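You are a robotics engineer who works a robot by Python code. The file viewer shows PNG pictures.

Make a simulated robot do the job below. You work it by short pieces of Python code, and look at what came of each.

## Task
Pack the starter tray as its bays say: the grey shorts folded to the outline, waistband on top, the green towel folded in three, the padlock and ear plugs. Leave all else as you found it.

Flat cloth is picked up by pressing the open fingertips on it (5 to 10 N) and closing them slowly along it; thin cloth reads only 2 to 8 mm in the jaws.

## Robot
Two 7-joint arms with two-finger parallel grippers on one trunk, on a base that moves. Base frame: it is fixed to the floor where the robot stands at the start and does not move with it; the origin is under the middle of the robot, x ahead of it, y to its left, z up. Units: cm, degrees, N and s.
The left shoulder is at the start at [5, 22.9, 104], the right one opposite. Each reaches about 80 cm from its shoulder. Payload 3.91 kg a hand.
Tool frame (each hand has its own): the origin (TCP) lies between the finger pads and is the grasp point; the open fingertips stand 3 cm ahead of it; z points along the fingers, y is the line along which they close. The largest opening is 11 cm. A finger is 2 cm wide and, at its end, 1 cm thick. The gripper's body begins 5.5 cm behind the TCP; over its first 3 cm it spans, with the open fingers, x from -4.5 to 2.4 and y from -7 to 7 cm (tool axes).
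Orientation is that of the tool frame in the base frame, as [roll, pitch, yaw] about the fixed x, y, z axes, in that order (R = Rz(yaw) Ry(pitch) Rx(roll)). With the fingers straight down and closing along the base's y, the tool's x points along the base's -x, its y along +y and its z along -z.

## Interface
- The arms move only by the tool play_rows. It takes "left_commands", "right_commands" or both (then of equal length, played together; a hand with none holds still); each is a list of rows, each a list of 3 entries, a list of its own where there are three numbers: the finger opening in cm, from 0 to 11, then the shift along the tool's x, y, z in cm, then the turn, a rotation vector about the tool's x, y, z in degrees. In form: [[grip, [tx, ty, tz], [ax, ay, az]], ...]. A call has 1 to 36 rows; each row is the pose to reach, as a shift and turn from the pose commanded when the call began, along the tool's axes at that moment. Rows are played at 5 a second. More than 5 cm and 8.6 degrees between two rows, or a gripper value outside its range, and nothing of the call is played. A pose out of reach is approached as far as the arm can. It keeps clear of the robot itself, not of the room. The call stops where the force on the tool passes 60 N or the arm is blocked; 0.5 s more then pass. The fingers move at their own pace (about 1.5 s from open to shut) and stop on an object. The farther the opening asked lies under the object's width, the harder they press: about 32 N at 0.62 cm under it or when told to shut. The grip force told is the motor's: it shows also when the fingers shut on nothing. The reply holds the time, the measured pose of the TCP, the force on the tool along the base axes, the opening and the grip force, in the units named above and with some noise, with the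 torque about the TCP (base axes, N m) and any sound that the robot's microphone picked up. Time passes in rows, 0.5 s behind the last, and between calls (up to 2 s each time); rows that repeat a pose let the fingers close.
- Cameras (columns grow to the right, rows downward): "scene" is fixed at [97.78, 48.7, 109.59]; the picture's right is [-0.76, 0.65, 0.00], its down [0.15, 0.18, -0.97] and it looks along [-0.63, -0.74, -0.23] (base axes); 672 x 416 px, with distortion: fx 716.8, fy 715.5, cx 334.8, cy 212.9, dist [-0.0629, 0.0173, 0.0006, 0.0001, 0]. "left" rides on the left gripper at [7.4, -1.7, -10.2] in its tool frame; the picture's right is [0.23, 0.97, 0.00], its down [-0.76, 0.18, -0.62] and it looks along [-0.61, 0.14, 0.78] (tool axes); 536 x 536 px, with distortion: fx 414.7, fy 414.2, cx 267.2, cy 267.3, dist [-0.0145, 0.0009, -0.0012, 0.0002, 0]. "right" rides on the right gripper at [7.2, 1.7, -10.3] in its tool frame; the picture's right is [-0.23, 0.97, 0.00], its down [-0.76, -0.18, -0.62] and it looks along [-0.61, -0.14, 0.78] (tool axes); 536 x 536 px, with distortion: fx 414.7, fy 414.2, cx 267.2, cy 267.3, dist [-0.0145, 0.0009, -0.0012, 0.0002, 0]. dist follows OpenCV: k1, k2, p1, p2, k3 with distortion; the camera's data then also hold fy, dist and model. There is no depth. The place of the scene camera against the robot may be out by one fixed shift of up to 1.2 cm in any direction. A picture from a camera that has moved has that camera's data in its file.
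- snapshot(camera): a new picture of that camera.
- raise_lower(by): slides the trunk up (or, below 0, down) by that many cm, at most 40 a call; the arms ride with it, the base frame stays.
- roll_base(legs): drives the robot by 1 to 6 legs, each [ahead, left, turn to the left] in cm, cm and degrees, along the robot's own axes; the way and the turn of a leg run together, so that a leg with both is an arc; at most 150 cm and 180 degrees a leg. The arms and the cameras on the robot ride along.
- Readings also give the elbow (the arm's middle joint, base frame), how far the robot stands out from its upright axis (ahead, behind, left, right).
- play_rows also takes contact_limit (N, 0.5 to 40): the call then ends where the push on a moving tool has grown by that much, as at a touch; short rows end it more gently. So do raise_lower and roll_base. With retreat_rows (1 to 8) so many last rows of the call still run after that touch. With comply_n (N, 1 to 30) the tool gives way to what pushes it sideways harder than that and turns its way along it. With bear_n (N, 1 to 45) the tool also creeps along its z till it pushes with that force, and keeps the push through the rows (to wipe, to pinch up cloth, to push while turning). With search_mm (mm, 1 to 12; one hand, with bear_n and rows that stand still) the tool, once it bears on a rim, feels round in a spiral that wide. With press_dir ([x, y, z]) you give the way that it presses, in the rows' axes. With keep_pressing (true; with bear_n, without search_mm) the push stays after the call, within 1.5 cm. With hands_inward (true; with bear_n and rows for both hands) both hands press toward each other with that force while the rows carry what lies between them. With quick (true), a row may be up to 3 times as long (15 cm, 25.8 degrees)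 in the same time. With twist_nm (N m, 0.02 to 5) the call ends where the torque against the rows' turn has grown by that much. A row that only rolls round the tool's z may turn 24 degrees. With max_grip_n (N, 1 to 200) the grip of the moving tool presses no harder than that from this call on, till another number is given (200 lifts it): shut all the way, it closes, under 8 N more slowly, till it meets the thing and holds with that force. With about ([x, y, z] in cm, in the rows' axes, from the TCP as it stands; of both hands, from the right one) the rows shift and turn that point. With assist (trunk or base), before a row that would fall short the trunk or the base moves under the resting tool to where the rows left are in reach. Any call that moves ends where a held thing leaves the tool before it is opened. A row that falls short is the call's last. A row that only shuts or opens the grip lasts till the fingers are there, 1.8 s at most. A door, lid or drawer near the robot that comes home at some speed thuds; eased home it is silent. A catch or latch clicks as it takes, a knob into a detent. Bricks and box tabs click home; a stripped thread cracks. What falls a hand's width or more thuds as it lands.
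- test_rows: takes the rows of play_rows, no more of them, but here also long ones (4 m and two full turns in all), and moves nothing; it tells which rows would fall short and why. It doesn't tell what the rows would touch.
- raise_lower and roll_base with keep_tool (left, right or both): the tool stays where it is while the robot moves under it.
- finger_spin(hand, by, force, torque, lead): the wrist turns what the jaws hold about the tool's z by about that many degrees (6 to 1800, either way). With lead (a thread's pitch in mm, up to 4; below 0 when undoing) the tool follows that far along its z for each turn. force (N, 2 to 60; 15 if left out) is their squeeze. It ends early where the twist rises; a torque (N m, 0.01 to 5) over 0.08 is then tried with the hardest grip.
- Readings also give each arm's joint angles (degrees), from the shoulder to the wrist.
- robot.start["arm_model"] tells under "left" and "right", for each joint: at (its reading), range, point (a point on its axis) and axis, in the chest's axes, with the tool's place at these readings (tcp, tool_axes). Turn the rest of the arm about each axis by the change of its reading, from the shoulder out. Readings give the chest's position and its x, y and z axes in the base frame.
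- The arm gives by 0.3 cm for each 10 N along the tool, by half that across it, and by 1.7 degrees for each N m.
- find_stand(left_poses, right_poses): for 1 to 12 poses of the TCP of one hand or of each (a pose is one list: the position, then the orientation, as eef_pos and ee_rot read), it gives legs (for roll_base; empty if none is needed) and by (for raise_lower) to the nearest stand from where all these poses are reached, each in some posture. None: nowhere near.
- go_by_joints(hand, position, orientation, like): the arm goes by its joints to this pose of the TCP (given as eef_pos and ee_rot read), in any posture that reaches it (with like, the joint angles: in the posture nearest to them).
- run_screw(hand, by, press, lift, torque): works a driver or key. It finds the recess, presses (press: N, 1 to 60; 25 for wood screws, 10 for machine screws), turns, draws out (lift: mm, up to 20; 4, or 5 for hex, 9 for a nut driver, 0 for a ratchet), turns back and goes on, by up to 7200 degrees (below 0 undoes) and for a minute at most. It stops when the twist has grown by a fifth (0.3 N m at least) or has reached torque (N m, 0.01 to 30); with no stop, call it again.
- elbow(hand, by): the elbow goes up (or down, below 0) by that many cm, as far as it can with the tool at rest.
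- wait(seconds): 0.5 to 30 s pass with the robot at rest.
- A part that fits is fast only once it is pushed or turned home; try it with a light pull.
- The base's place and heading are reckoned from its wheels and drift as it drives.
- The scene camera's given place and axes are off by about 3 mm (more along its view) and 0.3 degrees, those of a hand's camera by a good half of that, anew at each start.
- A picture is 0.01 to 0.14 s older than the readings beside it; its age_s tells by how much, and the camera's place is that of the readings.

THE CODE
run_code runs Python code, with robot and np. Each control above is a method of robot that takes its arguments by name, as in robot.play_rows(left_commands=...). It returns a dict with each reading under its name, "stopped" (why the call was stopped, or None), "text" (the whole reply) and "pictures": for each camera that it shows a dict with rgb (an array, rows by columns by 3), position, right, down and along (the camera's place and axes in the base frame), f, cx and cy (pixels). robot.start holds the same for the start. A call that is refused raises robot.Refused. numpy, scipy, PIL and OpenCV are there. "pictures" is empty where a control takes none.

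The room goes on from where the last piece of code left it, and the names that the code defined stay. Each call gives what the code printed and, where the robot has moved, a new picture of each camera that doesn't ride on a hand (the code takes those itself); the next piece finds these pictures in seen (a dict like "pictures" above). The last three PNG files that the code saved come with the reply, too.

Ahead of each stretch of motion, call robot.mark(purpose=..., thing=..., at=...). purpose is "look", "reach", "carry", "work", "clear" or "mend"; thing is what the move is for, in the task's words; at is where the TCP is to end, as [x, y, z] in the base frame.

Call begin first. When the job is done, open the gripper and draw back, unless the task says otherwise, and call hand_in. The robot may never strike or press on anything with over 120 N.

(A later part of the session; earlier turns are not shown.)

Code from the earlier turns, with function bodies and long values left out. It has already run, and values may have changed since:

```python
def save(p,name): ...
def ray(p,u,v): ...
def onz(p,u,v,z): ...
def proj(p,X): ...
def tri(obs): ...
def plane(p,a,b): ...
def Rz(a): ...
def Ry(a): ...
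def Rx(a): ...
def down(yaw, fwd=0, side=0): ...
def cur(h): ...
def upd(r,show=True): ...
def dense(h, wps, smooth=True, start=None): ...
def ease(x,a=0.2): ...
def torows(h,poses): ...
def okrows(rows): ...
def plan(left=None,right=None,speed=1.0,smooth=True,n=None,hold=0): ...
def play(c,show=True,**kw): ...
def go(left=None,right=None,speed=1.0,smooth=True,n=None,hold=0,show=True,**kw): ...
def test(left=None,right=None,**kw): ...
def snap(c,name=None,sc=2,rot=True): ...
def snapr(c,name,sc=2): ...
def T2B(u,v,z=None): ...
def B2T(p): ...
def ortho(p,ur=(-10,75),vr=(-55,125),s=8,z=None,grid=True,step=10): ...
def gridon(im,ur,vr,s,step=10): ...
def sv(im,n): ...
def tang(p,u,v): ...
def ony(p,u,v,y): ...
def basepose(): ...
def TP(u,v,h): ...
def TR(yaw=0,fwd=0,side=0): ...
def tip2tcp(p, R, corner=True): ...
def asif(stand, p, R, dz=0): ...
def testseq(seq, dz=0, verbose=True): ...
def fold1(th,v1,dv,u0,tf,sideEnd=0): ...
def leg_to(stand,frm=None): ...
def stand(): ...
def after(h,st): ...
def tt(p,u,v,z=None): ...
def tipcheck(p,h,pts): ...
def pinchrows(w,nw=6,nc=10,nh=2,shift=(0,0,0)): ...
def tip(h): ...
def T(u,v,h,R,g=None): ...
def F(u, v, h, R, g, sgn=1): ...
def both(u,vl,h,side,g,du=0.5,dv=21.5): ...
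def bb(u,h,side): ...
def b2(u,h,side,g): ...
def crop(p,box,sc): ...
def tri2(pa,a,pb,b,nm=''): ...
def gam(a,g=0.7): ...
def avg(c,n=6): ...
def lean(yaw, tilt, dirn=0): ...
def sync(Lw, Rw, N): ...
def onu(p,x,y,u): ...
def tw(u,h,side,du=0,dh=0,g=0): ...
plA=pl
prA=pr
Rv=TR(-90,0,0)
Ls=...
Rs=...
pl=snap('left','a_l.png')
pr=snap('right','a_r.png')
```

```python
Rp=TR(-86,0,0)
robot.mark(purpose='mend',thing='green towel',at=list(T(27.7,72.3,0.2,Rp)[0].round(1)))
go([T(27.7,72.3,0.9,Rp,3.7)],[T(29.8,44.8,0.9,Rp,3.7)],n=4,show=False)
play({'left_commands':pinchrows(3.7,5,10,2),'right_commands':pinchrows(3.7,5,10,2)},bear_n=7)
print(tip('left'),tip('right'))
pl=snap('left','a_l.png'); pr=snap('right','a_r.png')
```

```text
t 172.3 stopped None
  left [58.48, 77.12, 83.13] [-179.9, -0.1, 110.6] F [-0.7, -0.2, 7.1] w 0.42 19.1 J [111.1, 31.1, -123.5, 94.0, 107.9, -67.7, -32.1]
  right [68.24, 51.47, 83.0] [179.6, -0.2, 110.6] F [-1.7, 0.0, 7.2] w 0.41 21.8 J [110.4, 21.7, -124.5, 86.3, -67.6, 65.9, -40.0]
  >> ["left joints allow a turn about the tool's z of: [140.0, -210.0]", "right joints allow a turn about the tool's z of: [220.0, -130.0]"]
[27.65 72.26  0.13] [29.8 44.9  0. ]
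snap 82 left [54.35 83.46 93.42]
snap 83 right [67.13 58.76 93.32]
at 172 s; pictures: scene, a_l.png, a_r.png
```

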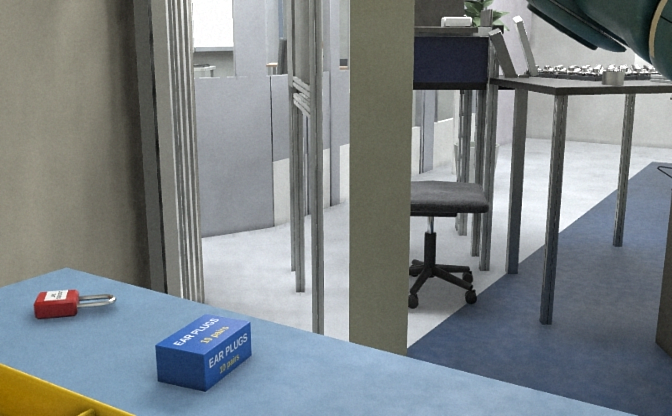

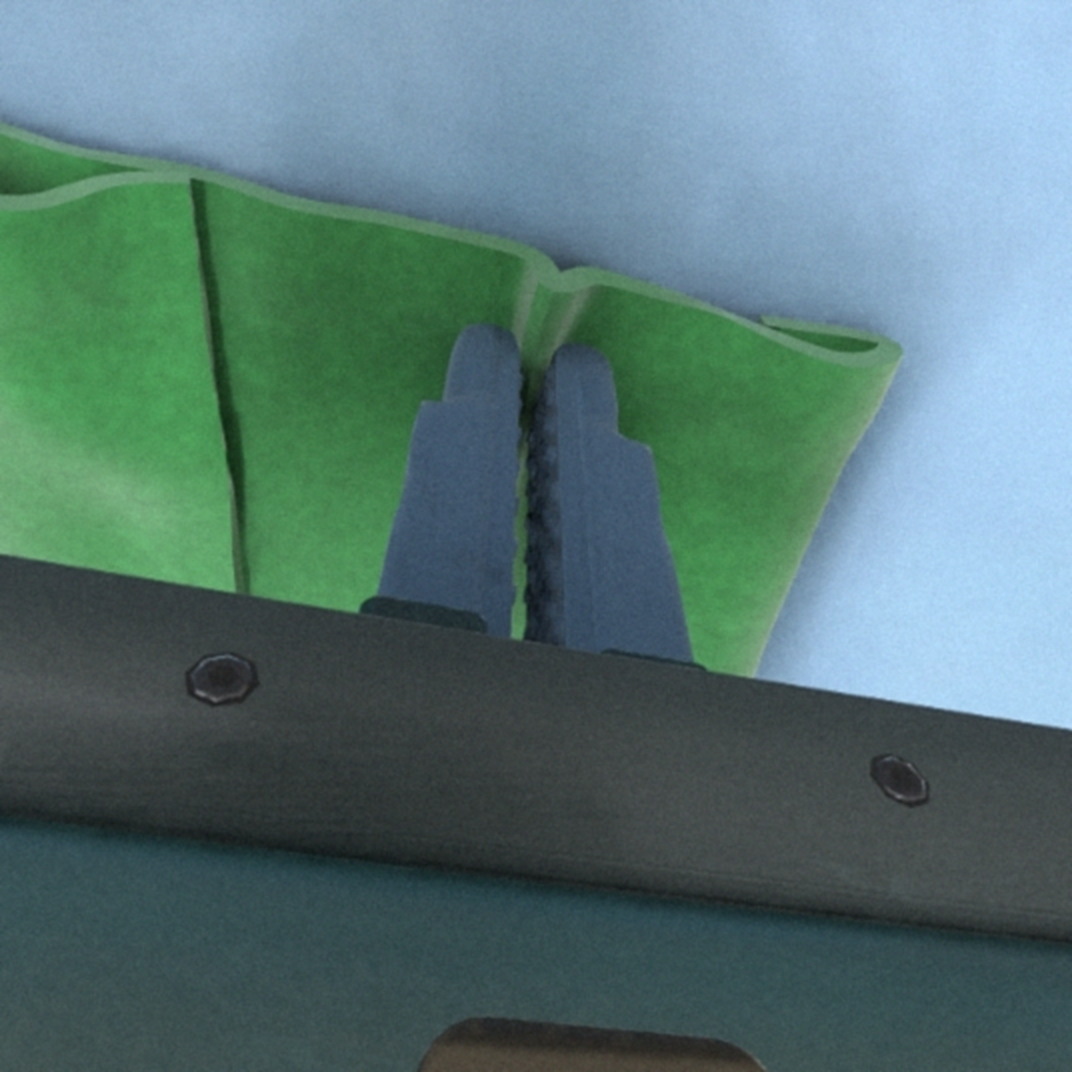

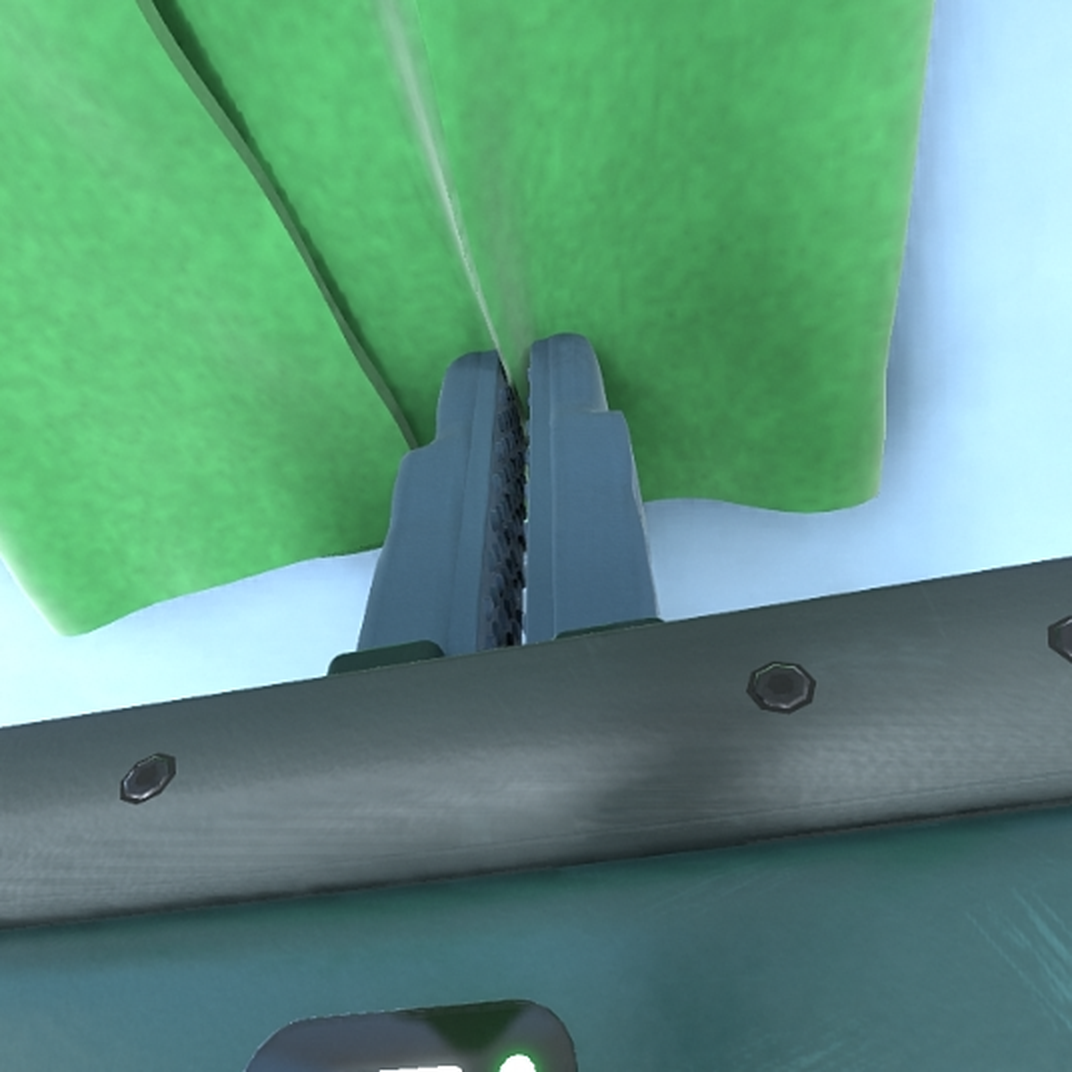

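```python
vl,vr=72.3,44.9
def tw(u,h,side,g=0,du=0): return {'left':T(u,vl,h,TR(-90,0,side),g),'right':T(u+du,vr,h,TR(-90,0,side),g)}
A=[tw(29,10,3,du=1.5),tw(34,21,15,du=0.6),tw(42,28,34)]
c,dist=sync([a['left'] for a in A],[a['right'] for a in A],15); print(dist)
r=robot.test_rows(**c); print(r['text'])
if 'every row' in r['text']:
    robot.mark(purpose='work',thing='green towel',at=list(A[-1]['left'][0].round(1)))
    play(c); print(tip('left'),tip('right'))
    pl=snap('left','a_l.png'); pr=snap('right','a_r.png')
```

```text
[27.4, 27.4, 27.5, 27.4, 27.4, 27.4, 27.4, 27.4, 27.4, 27.4, 27.4, 27.4, 27.4, 27.4, 27.4]
every row is in reach
t 175.8 stopped None
  left [70.51, 80.81, 110.08] [145.9, 0.1, 106.3] F [0.0, -0.3, 0.0] w 0.36 32.0 J [129.4, 26.2, -113.9, 74.2, 101.2, -70.6, -45.2]
  right [78.52, 54.51, 110.0] [146.3, 0.1, 106.4] F [0.0, -0.1, -0.6] w 0.37 21.2 J [130.5, 18.4, -116.9, 70.4, -75.0, 69.4, -42.1]
  >> ["left joints allow a turn about the tool's z of: [120.0, -220.0]", "right joints allow a turn about the tool's z of: [220.0, -130.0]"]
[41.92 72.39 27.6 ] [42.16 44.9  27.5 ]
snap 84 left [ 61.64  85.95 117.65]
snap 85 right [ 72.26  60.22 119.49]
at 177 s; pictures: scene, a_l.png, a_r.png
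```

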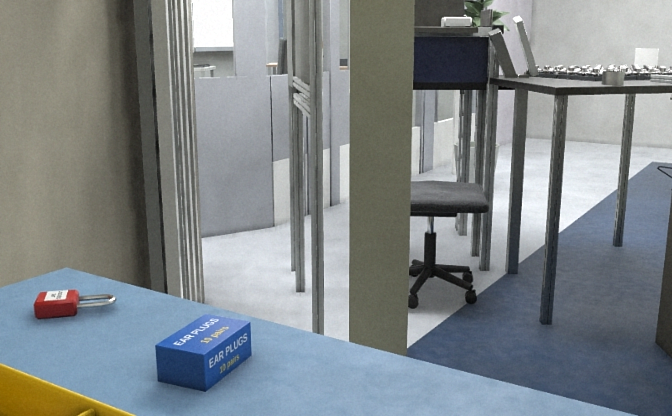

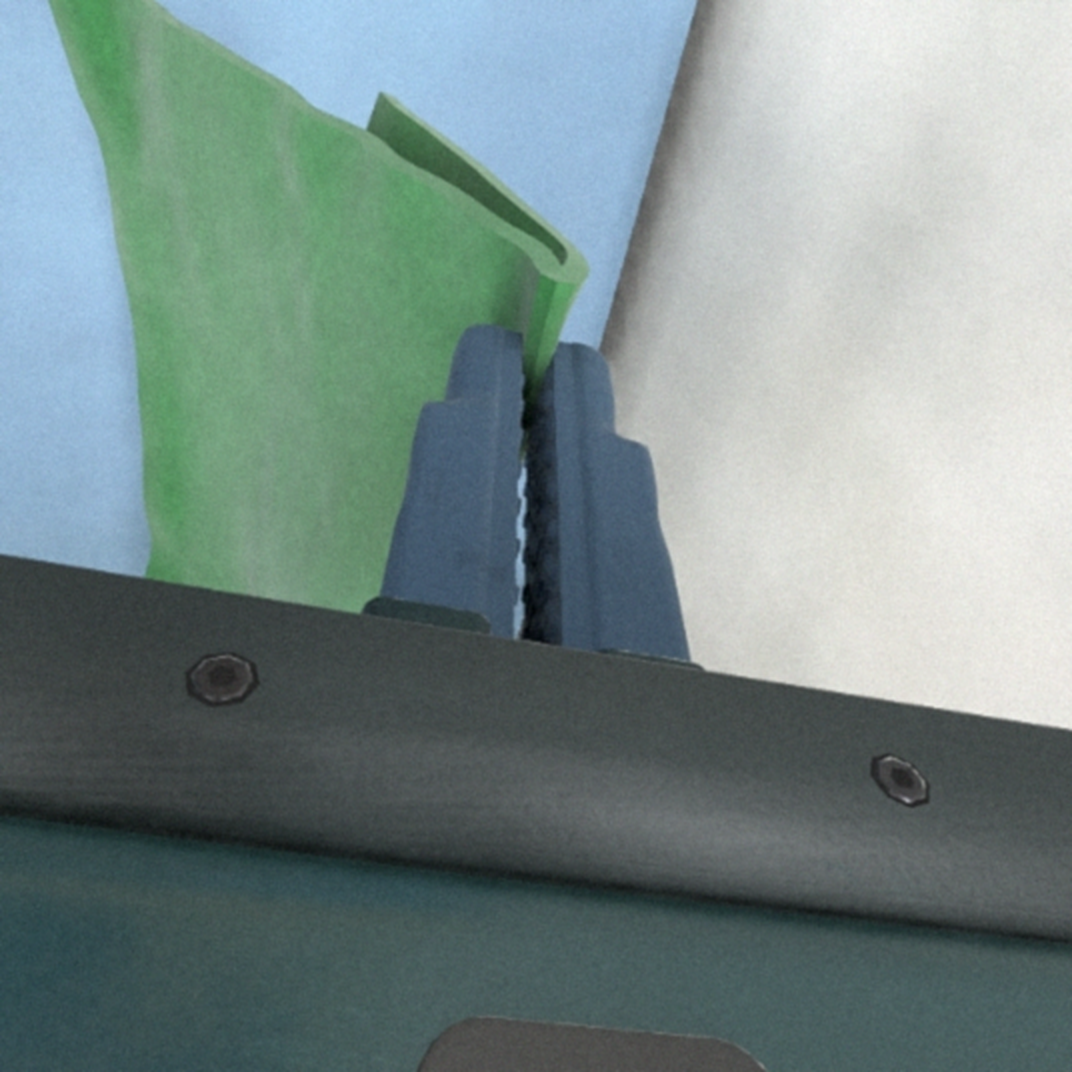

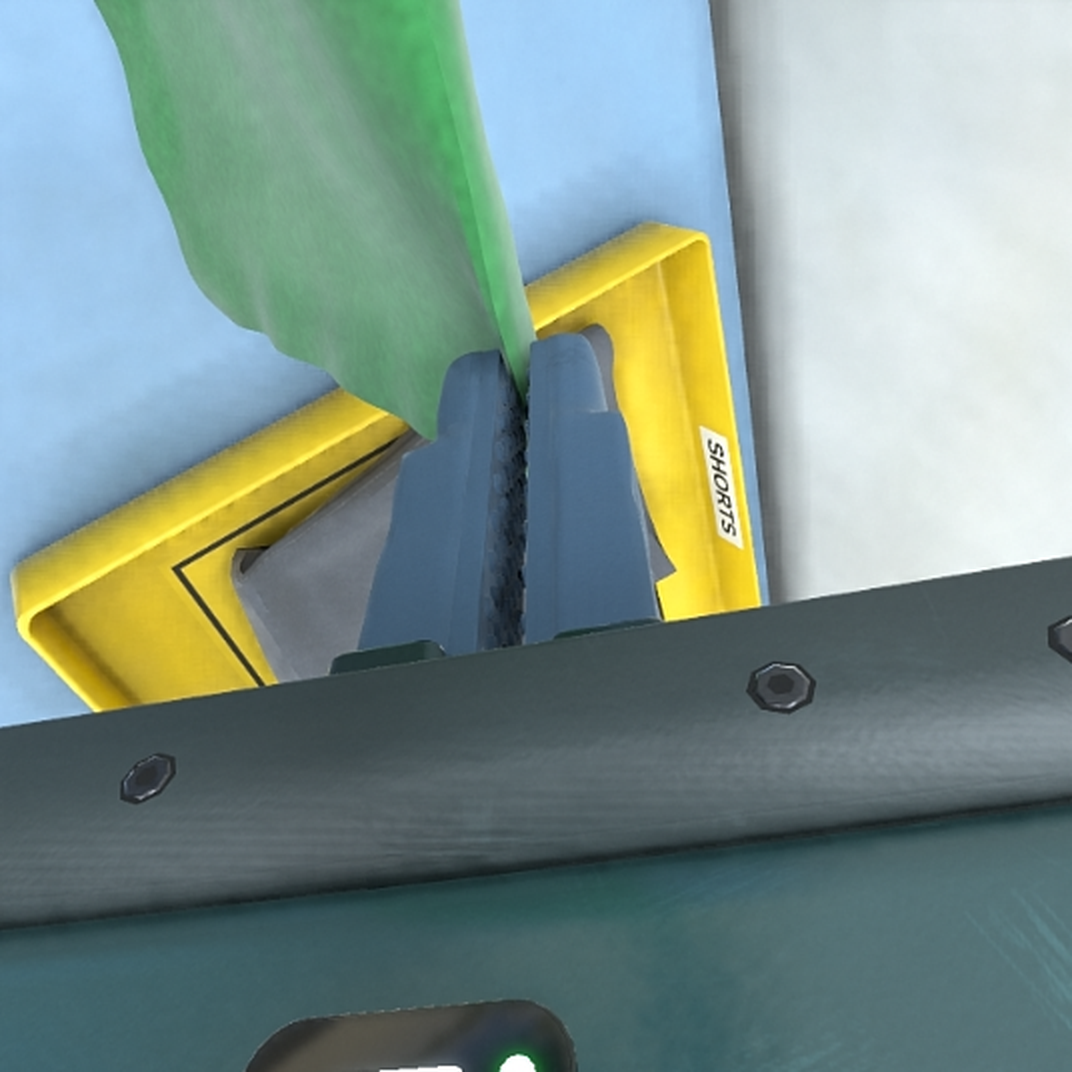

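```python
vl,vr=72.2,45.0
A=[tw(40.5,23.5,32),tw(34,19.5,26),tw(25.5,12.5,20),tw(17.5,5,15),tw(14.3,1.7,14)]
c,dist=sync([a['left'] for a in A],[a['right'] for a in A],22); print(dist)
r=robot.test_rows(**c); print(r['text'])
if 'every row' in r['text']:
    robot.mark(purpose='work',thing='green towel',at=list(A[-1]['left'][0].round(1)))
    play(c); print(tip('left'),tip('right'))
    pl=snap('left','a_l.png'); pr=snap('right','a_r.png')
    sv(np.hstack([ortho(pl,ur=(5,45),vr=(50,78),s=20,z=80.6,step=5),ortho(pr,ur=(5,45),vr=(28,56),s=20,z=80.6,step=5)]),'o_l.png')
```

```text
[27.5, 27.4, 27.3, 27.2, 27.1, 27.1, 27.2, 27.2, 27.2, 27.2, 27.2, 27.2, 27.2, 27.2, 27.2, 27.2, 27.2, 27.2, 27.2, 27.2, 27.2, 27.2]
every row is in reach
t 183.5 stopped None
  left [45.04, 73.09, 84.67] [166.1, 0.1, 106.4] F [0.1, -0.6, 0.1] w 0.36 32.1 J [121.5, 43.6, -125.7, 136.9, 81.5, -64.7, 1.0]
  right [52.63, 47.06, 84.67] [166.0, 0.0, 106.1] F [0.3, 0.1, 0.1] w 0.37 21.7 J [128.6, 26.5, -130.6, 133.7, -93.0, 54.4, 10.8]
  >> ["left joints allow a turn about the tool's z of: [170.0, -170.0]", "right joints allow a turn about the tool's z of: [160.0, -180.0]"]
[14.34 72.18  1.76] [14.28 45.06  1.76]
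snap 86 left [39.04 79.05 94.24]
snap 87 right [49.7  53.78 95.09]
at 184 s; pictures: scene, a_l.png, a_r.png, o_l.png
```

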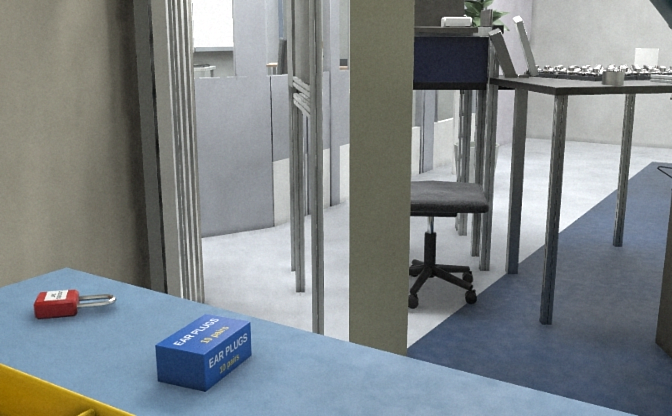

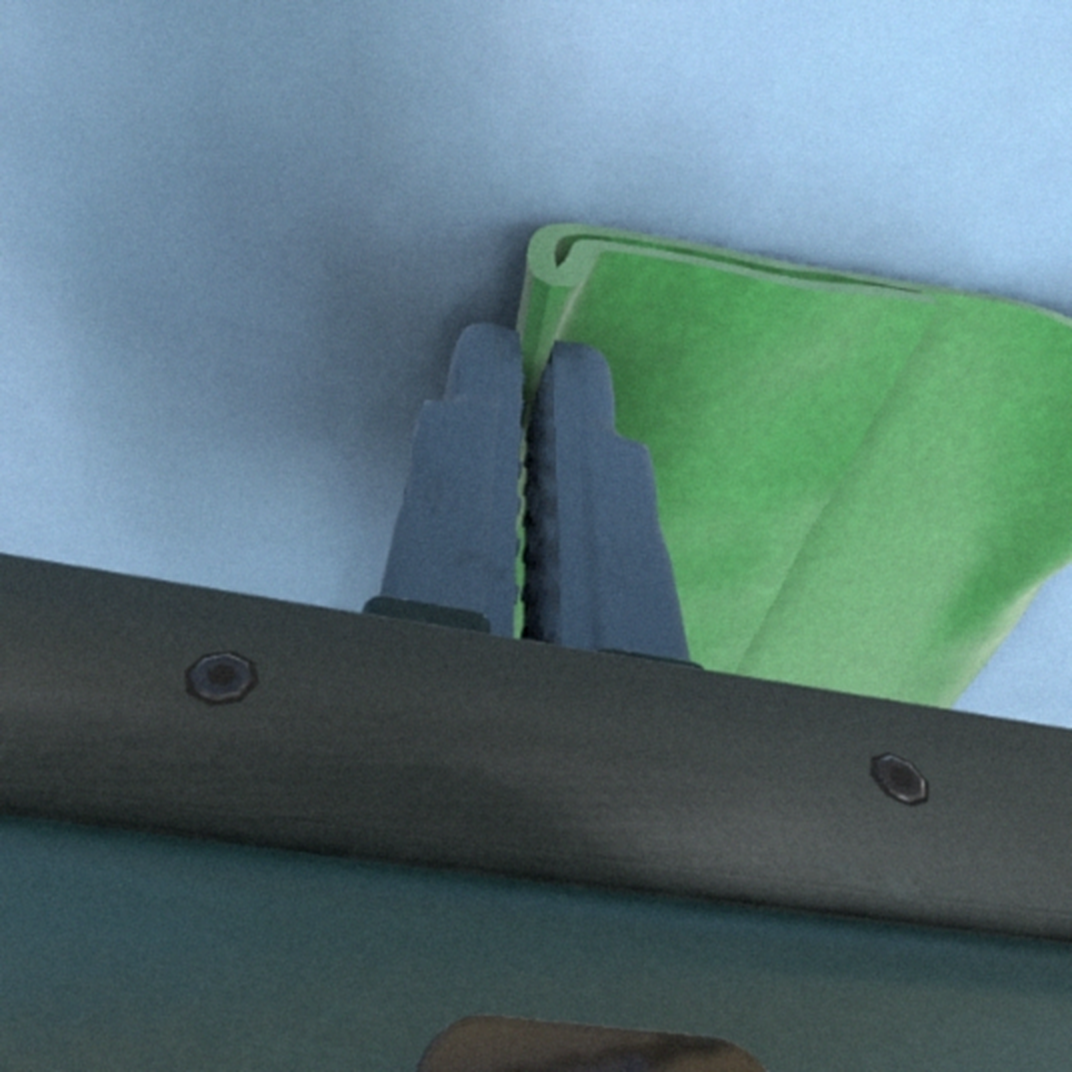

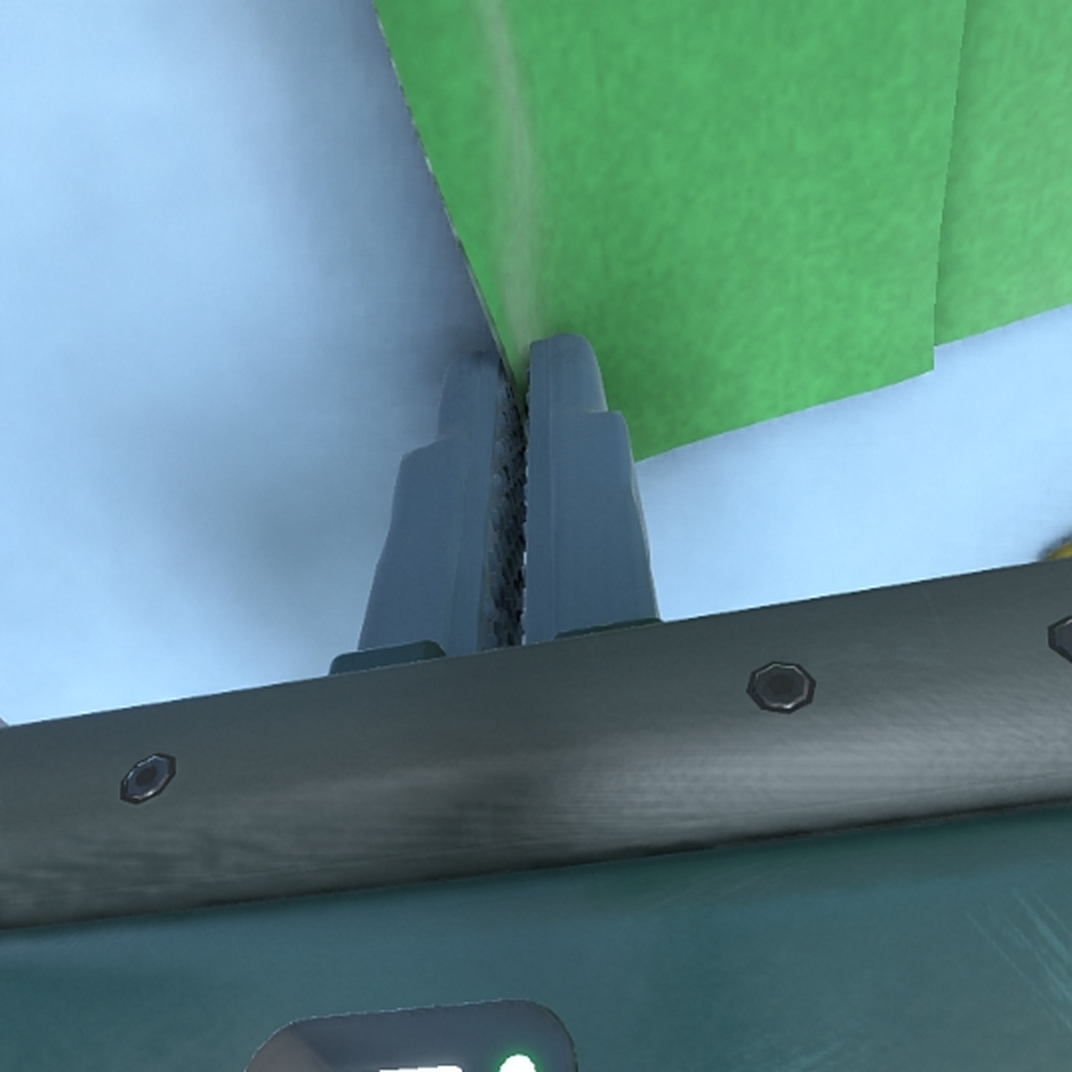

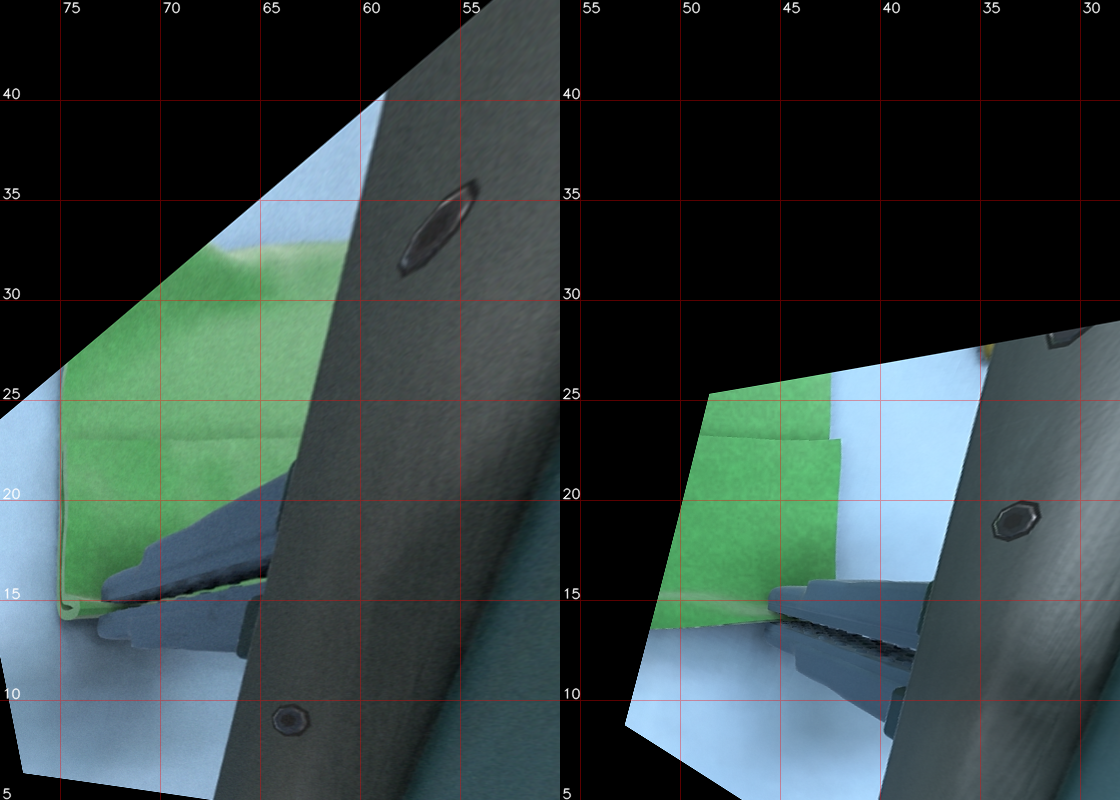

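```python
seq=[tw(14.2,1.7,14,1.3),tw(14.1,1.9,14,2.6),tw(13.9,2.4,14,3.5),tw(13.7,3.6,12,4),tw(14,5.8,9,4)]
robot.mark(purpose='clear',thing='green towel',at=list(seq[-1]['left'][0].round(1)))
play({h+'_commands':torows(h,[s[h] for s in seq]) for h in ('left','right')},show=False)
Lw=[T(20,72,9,TR(-90,0,3),4),T(30.5,72,9,TR(-90,0,0),4)];Rw=[T(20,45,9,TR(-90,0,3),4),T(31,45.5,9,TR(-90,0,0),4)]
robot.mark(purpose='reach',thing='green towel',at=list(Lw[-1][0].round(1)))
go(Lw,Rw,speed=0.8)
pl=snap('left','a_l.png'); pr=snap('right','a_r.png')
sv(np.hstack([ortho(pl,ur=(5,45),vr=(50,78),s=20,z=80.5,step=5),ortho(pr,ur=(5,45),vr=(28,56),s=20,z=80.5,step=5)]),'o_l.png')
```

```text
t 187.2 stopped None
  left [61.27, 77.75, 92.01] [-180.0, 0.3, 106.3] F [0.0, -0.5, 0.0] w 4.0 0.0 J [115.4, 29.8, -115.7, 84.9, 113.4, -80.3, -42.3]
  right [69.15, 52.38, 91.96] [-179.8, -0.1, 106.5] F [0.1, 0.0, 0.0] w 4.03 0.0 J [117.2, 20.8, -119.4, 80.9, -61.1, 77.2, -39.7]
  >> ["left joints allow a turn about the tool's z of: [130.0, -220.0]", "right joints allow a turn about the tool's z of: [220.0, -130.0]"]
snap 88 left [ 57.61  84.44 102.29]
snap 89 right [ 68.67  59.8  102.25]
at 187 s; pictures: scene, a_l.png, a_r.png, o_l.png
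```

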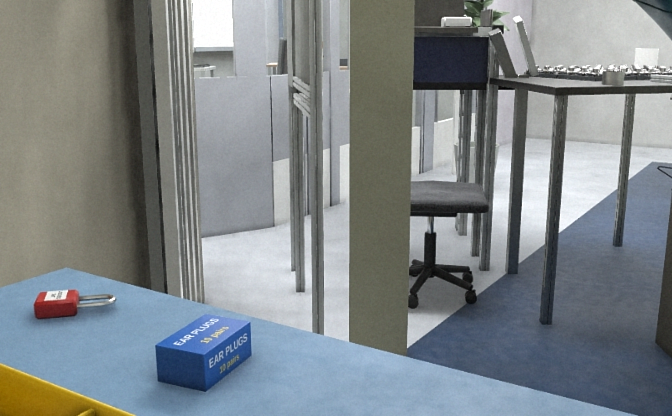

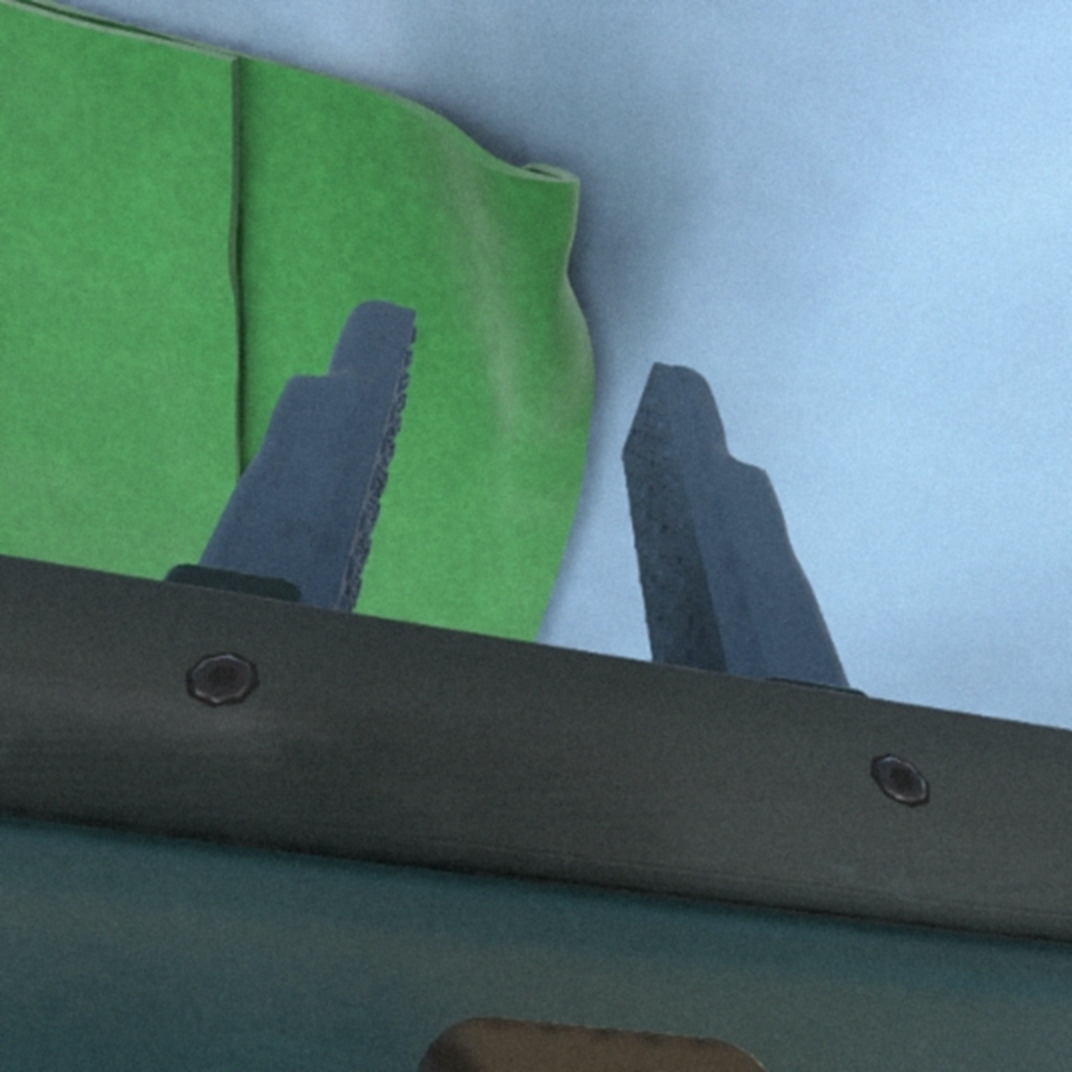

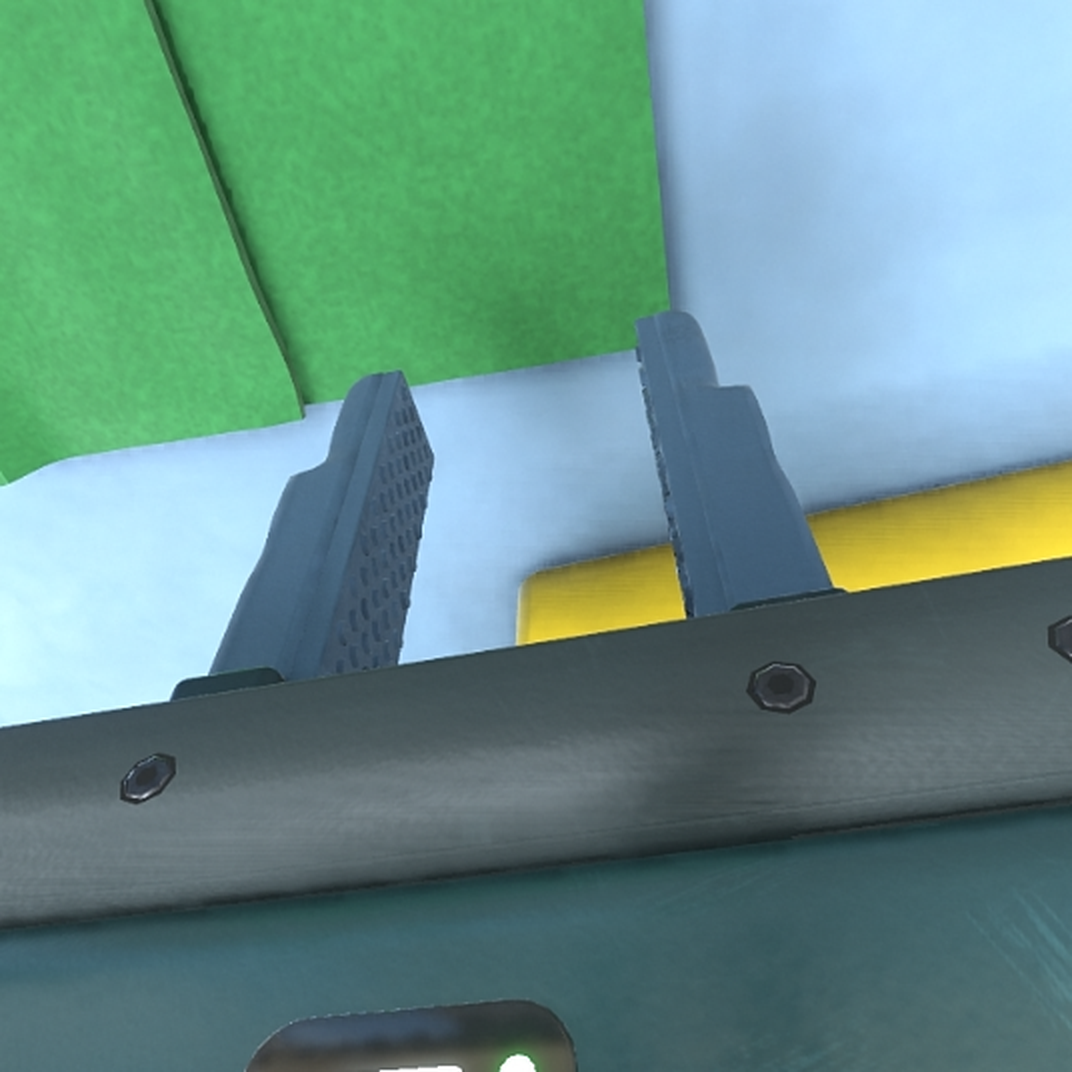

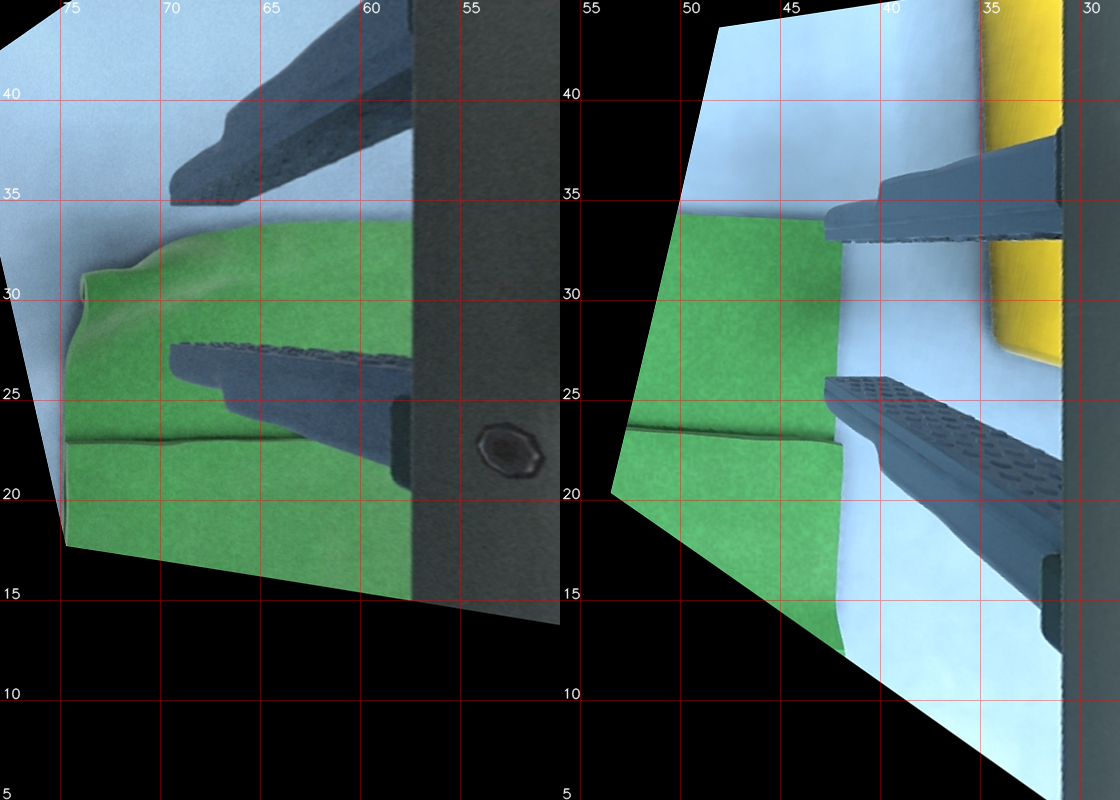

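```python
robot.mark(purpose='reach',thing='green towel',at=list(T(31.3,68.3,0.2,Rv)[0].round(1)))
go([T(31.0,68.3,1.0,Rv,3.5)],[T(31.7,46,0.9,Rv,3.5)],n=4,show=False)
robot.mark(purpose='work',thing='green towel',at=list(T(31.3,68.3,0.2,Rv)[0].round(1)))
play({'left_commands':pinchrows(3.5,5,10,2),'right_commands':pinchrows(3.5,5,10,2)},bear_n=7)
print(tip('left'),tip('right'))
pl=snap('left','a_l.png'); pr=snap('right','a_r.png')
sv(np.hstack([ortho(pl,ur=(15,40),vr=(55,78),s=24,z=80.5,step=5),ortho(pr,ur=(15,40),vr=(33,56),s=24,z=80.5,step=5)]),'o_l.png')
```

```text
t 194.0 stopped None
  left [62.87, 74.27, 83.12] [-180.0, -0.2, 106.8] F [-1.4, -1.1, 7.5] w 0.53 31.8 J [106.0, 23.0, -118.3, 82.2, 108.4, -71.3, -37.4]
  right [69.85, 53.14, 83.0] [179.5, 0.0, 106.4] F [-0.2, 1.0, 6.7] w 0.42 20.9 J [108.0, 18.6, -122.6, 79.6, -67.2, 68.0, -38.0]
  >> ["left joints allow a turn about the tool's z of: [130.0, -220.0]", "right joints allow a turn about the tool's z of: [220.0, -130.0]"]
[31.06 68.29  0.12] [31.82 46.04  0.  ]
snap 90 left [59.16 80.8  93.43]
snap 91 right [69.24 60.53 93.3 ]
at 194 s; pictures: scene, a_l.png, a_r.png, o_l.png
```

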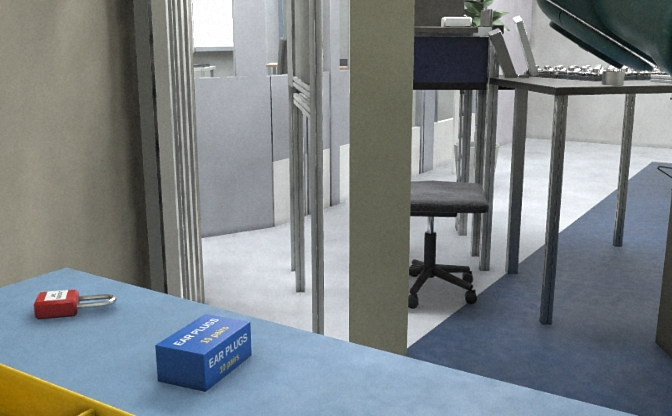

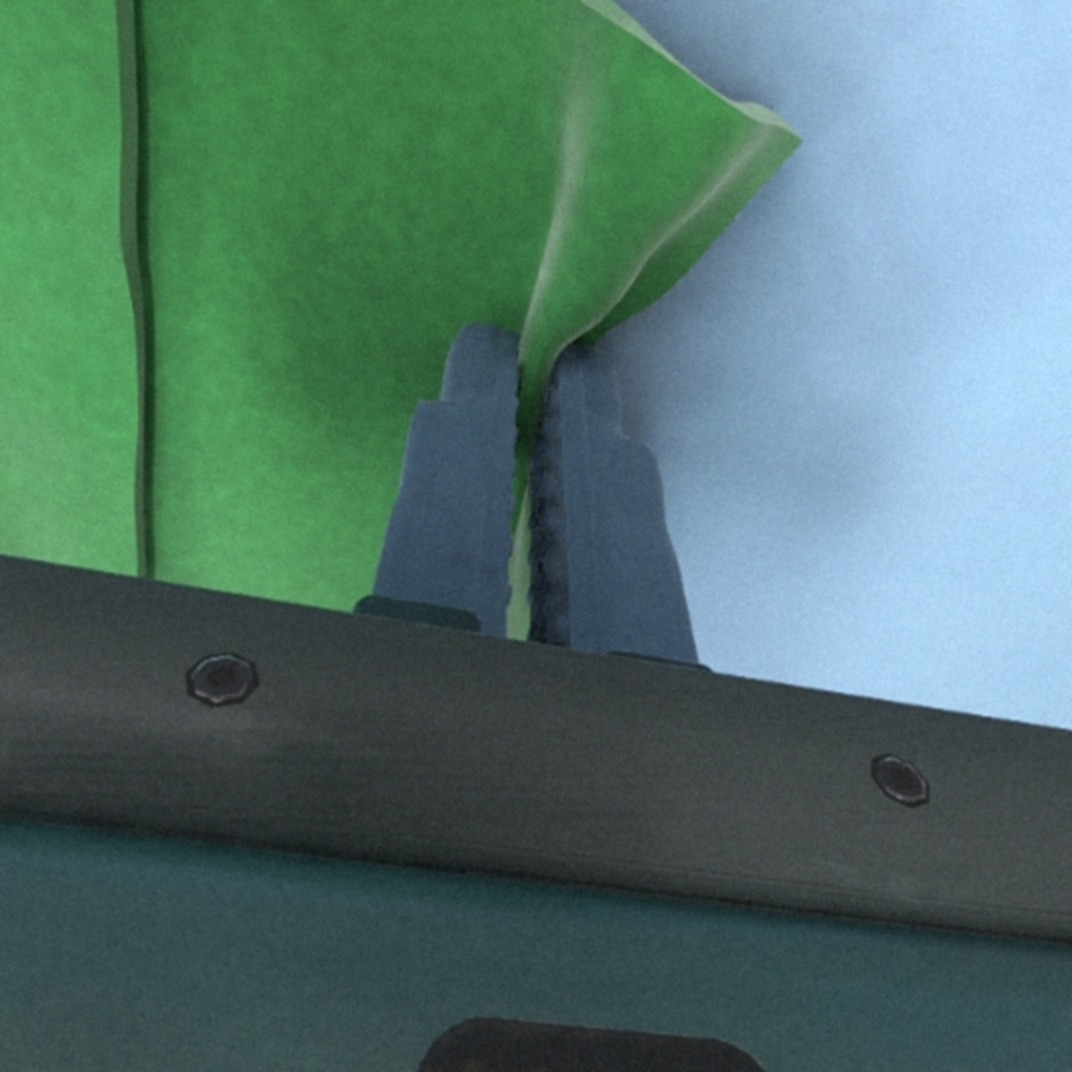

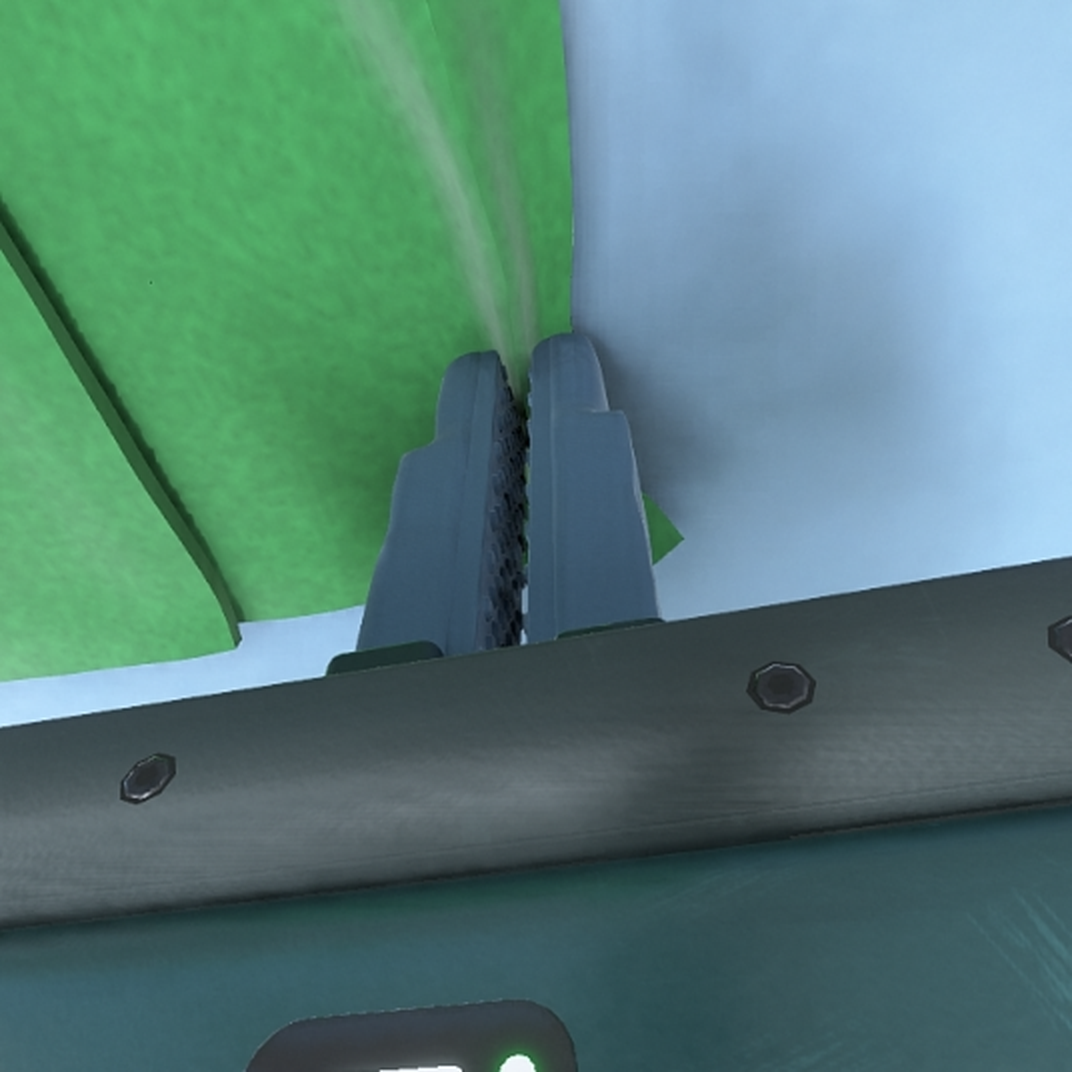

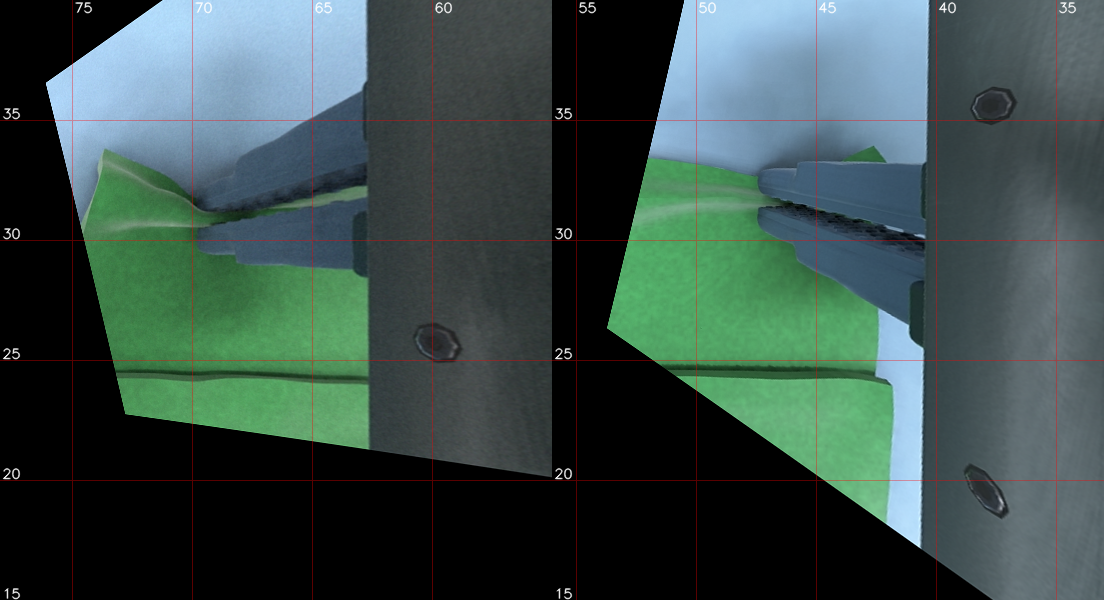

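```python
vl,vr=68.3,46.1
Lw=[T(30.2,vl,2.8,TR(-90,0,-5),0),T(26,vl,5.6,TR(-90,0,5),0),T(22,vl,4.6,TR(-90,0,18),0),T(19.7,vl,2.5,TR(-90,0,28),0)]
Rw=[T(30.8,vr,3.0,TR(-90,0,-5),0),T(26.2,vr,6.1,TR(-90,0,5),0),T(21.8,vr,4.9,TR(-90,0,18),0),T(19.2,vr,2.5,TR(-90,0,28),0)]
c,dist=sync(Lw,Rw,16); print(dist)
r=robot.test_rows(**c); print(r['text'])
if 'every row' in r['text']:
    robot.mark(purpose='work',thing='green towel',at=list(Lw[-1][0].round(1)))
    play(c); print(tip('left'),tip('right'))
    pl=snap('left','a_l.png'); pr=snap('right','a_r.png')
    sv(np.hstack([ortho(pl,ur=(10,35),vr=(55,78),s=24,z=81,step=5),ortho(pr,ur=(10,35),vr=(33,56),s=24,z=81,step=5)]),'o_l.png')
```

```text
[22.3, 22.3, 22.2, 22.2, 22.2, 22.2, 22.2, 22.2, 22.2, 22.2, 22.2, 22.2, 22.2, 22.2, 22.2, 22.2]
every row is in reach
t 197.8 stopped None
  left [50.55, 70.75, 84.84] [152.1, 0.2, 106.1] F [0.6, -1.5, 0.3] w 0.49 31.7 J [120.0, 32.8, -126.3, 133.6, 65.3, -63.6, 15.5]
  right [56.39, 49.25, 84.83] [152.5, 0.0, 106.4] F [0.1, 0.9, -0.1] w 0.41 19.7 J [123.6, 25.3, -128.4, 132.6, -111.8, 60.6, 21.4]
  >> ["left joints allow a turn about the tool's z of: [200.0, -170.0]", "right joints allow a turn about the tool's z of: [180.0, -200.0]"]
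[19.65 68.36  2.19] [19.17 46.11  2.17]
snap 92 left [42.51 76.15 93.09]
snap 93 right [51.11 55.25 94.74]
at 198 s; pictures: scene, a_l.png, a_r.png, o_l.png
```

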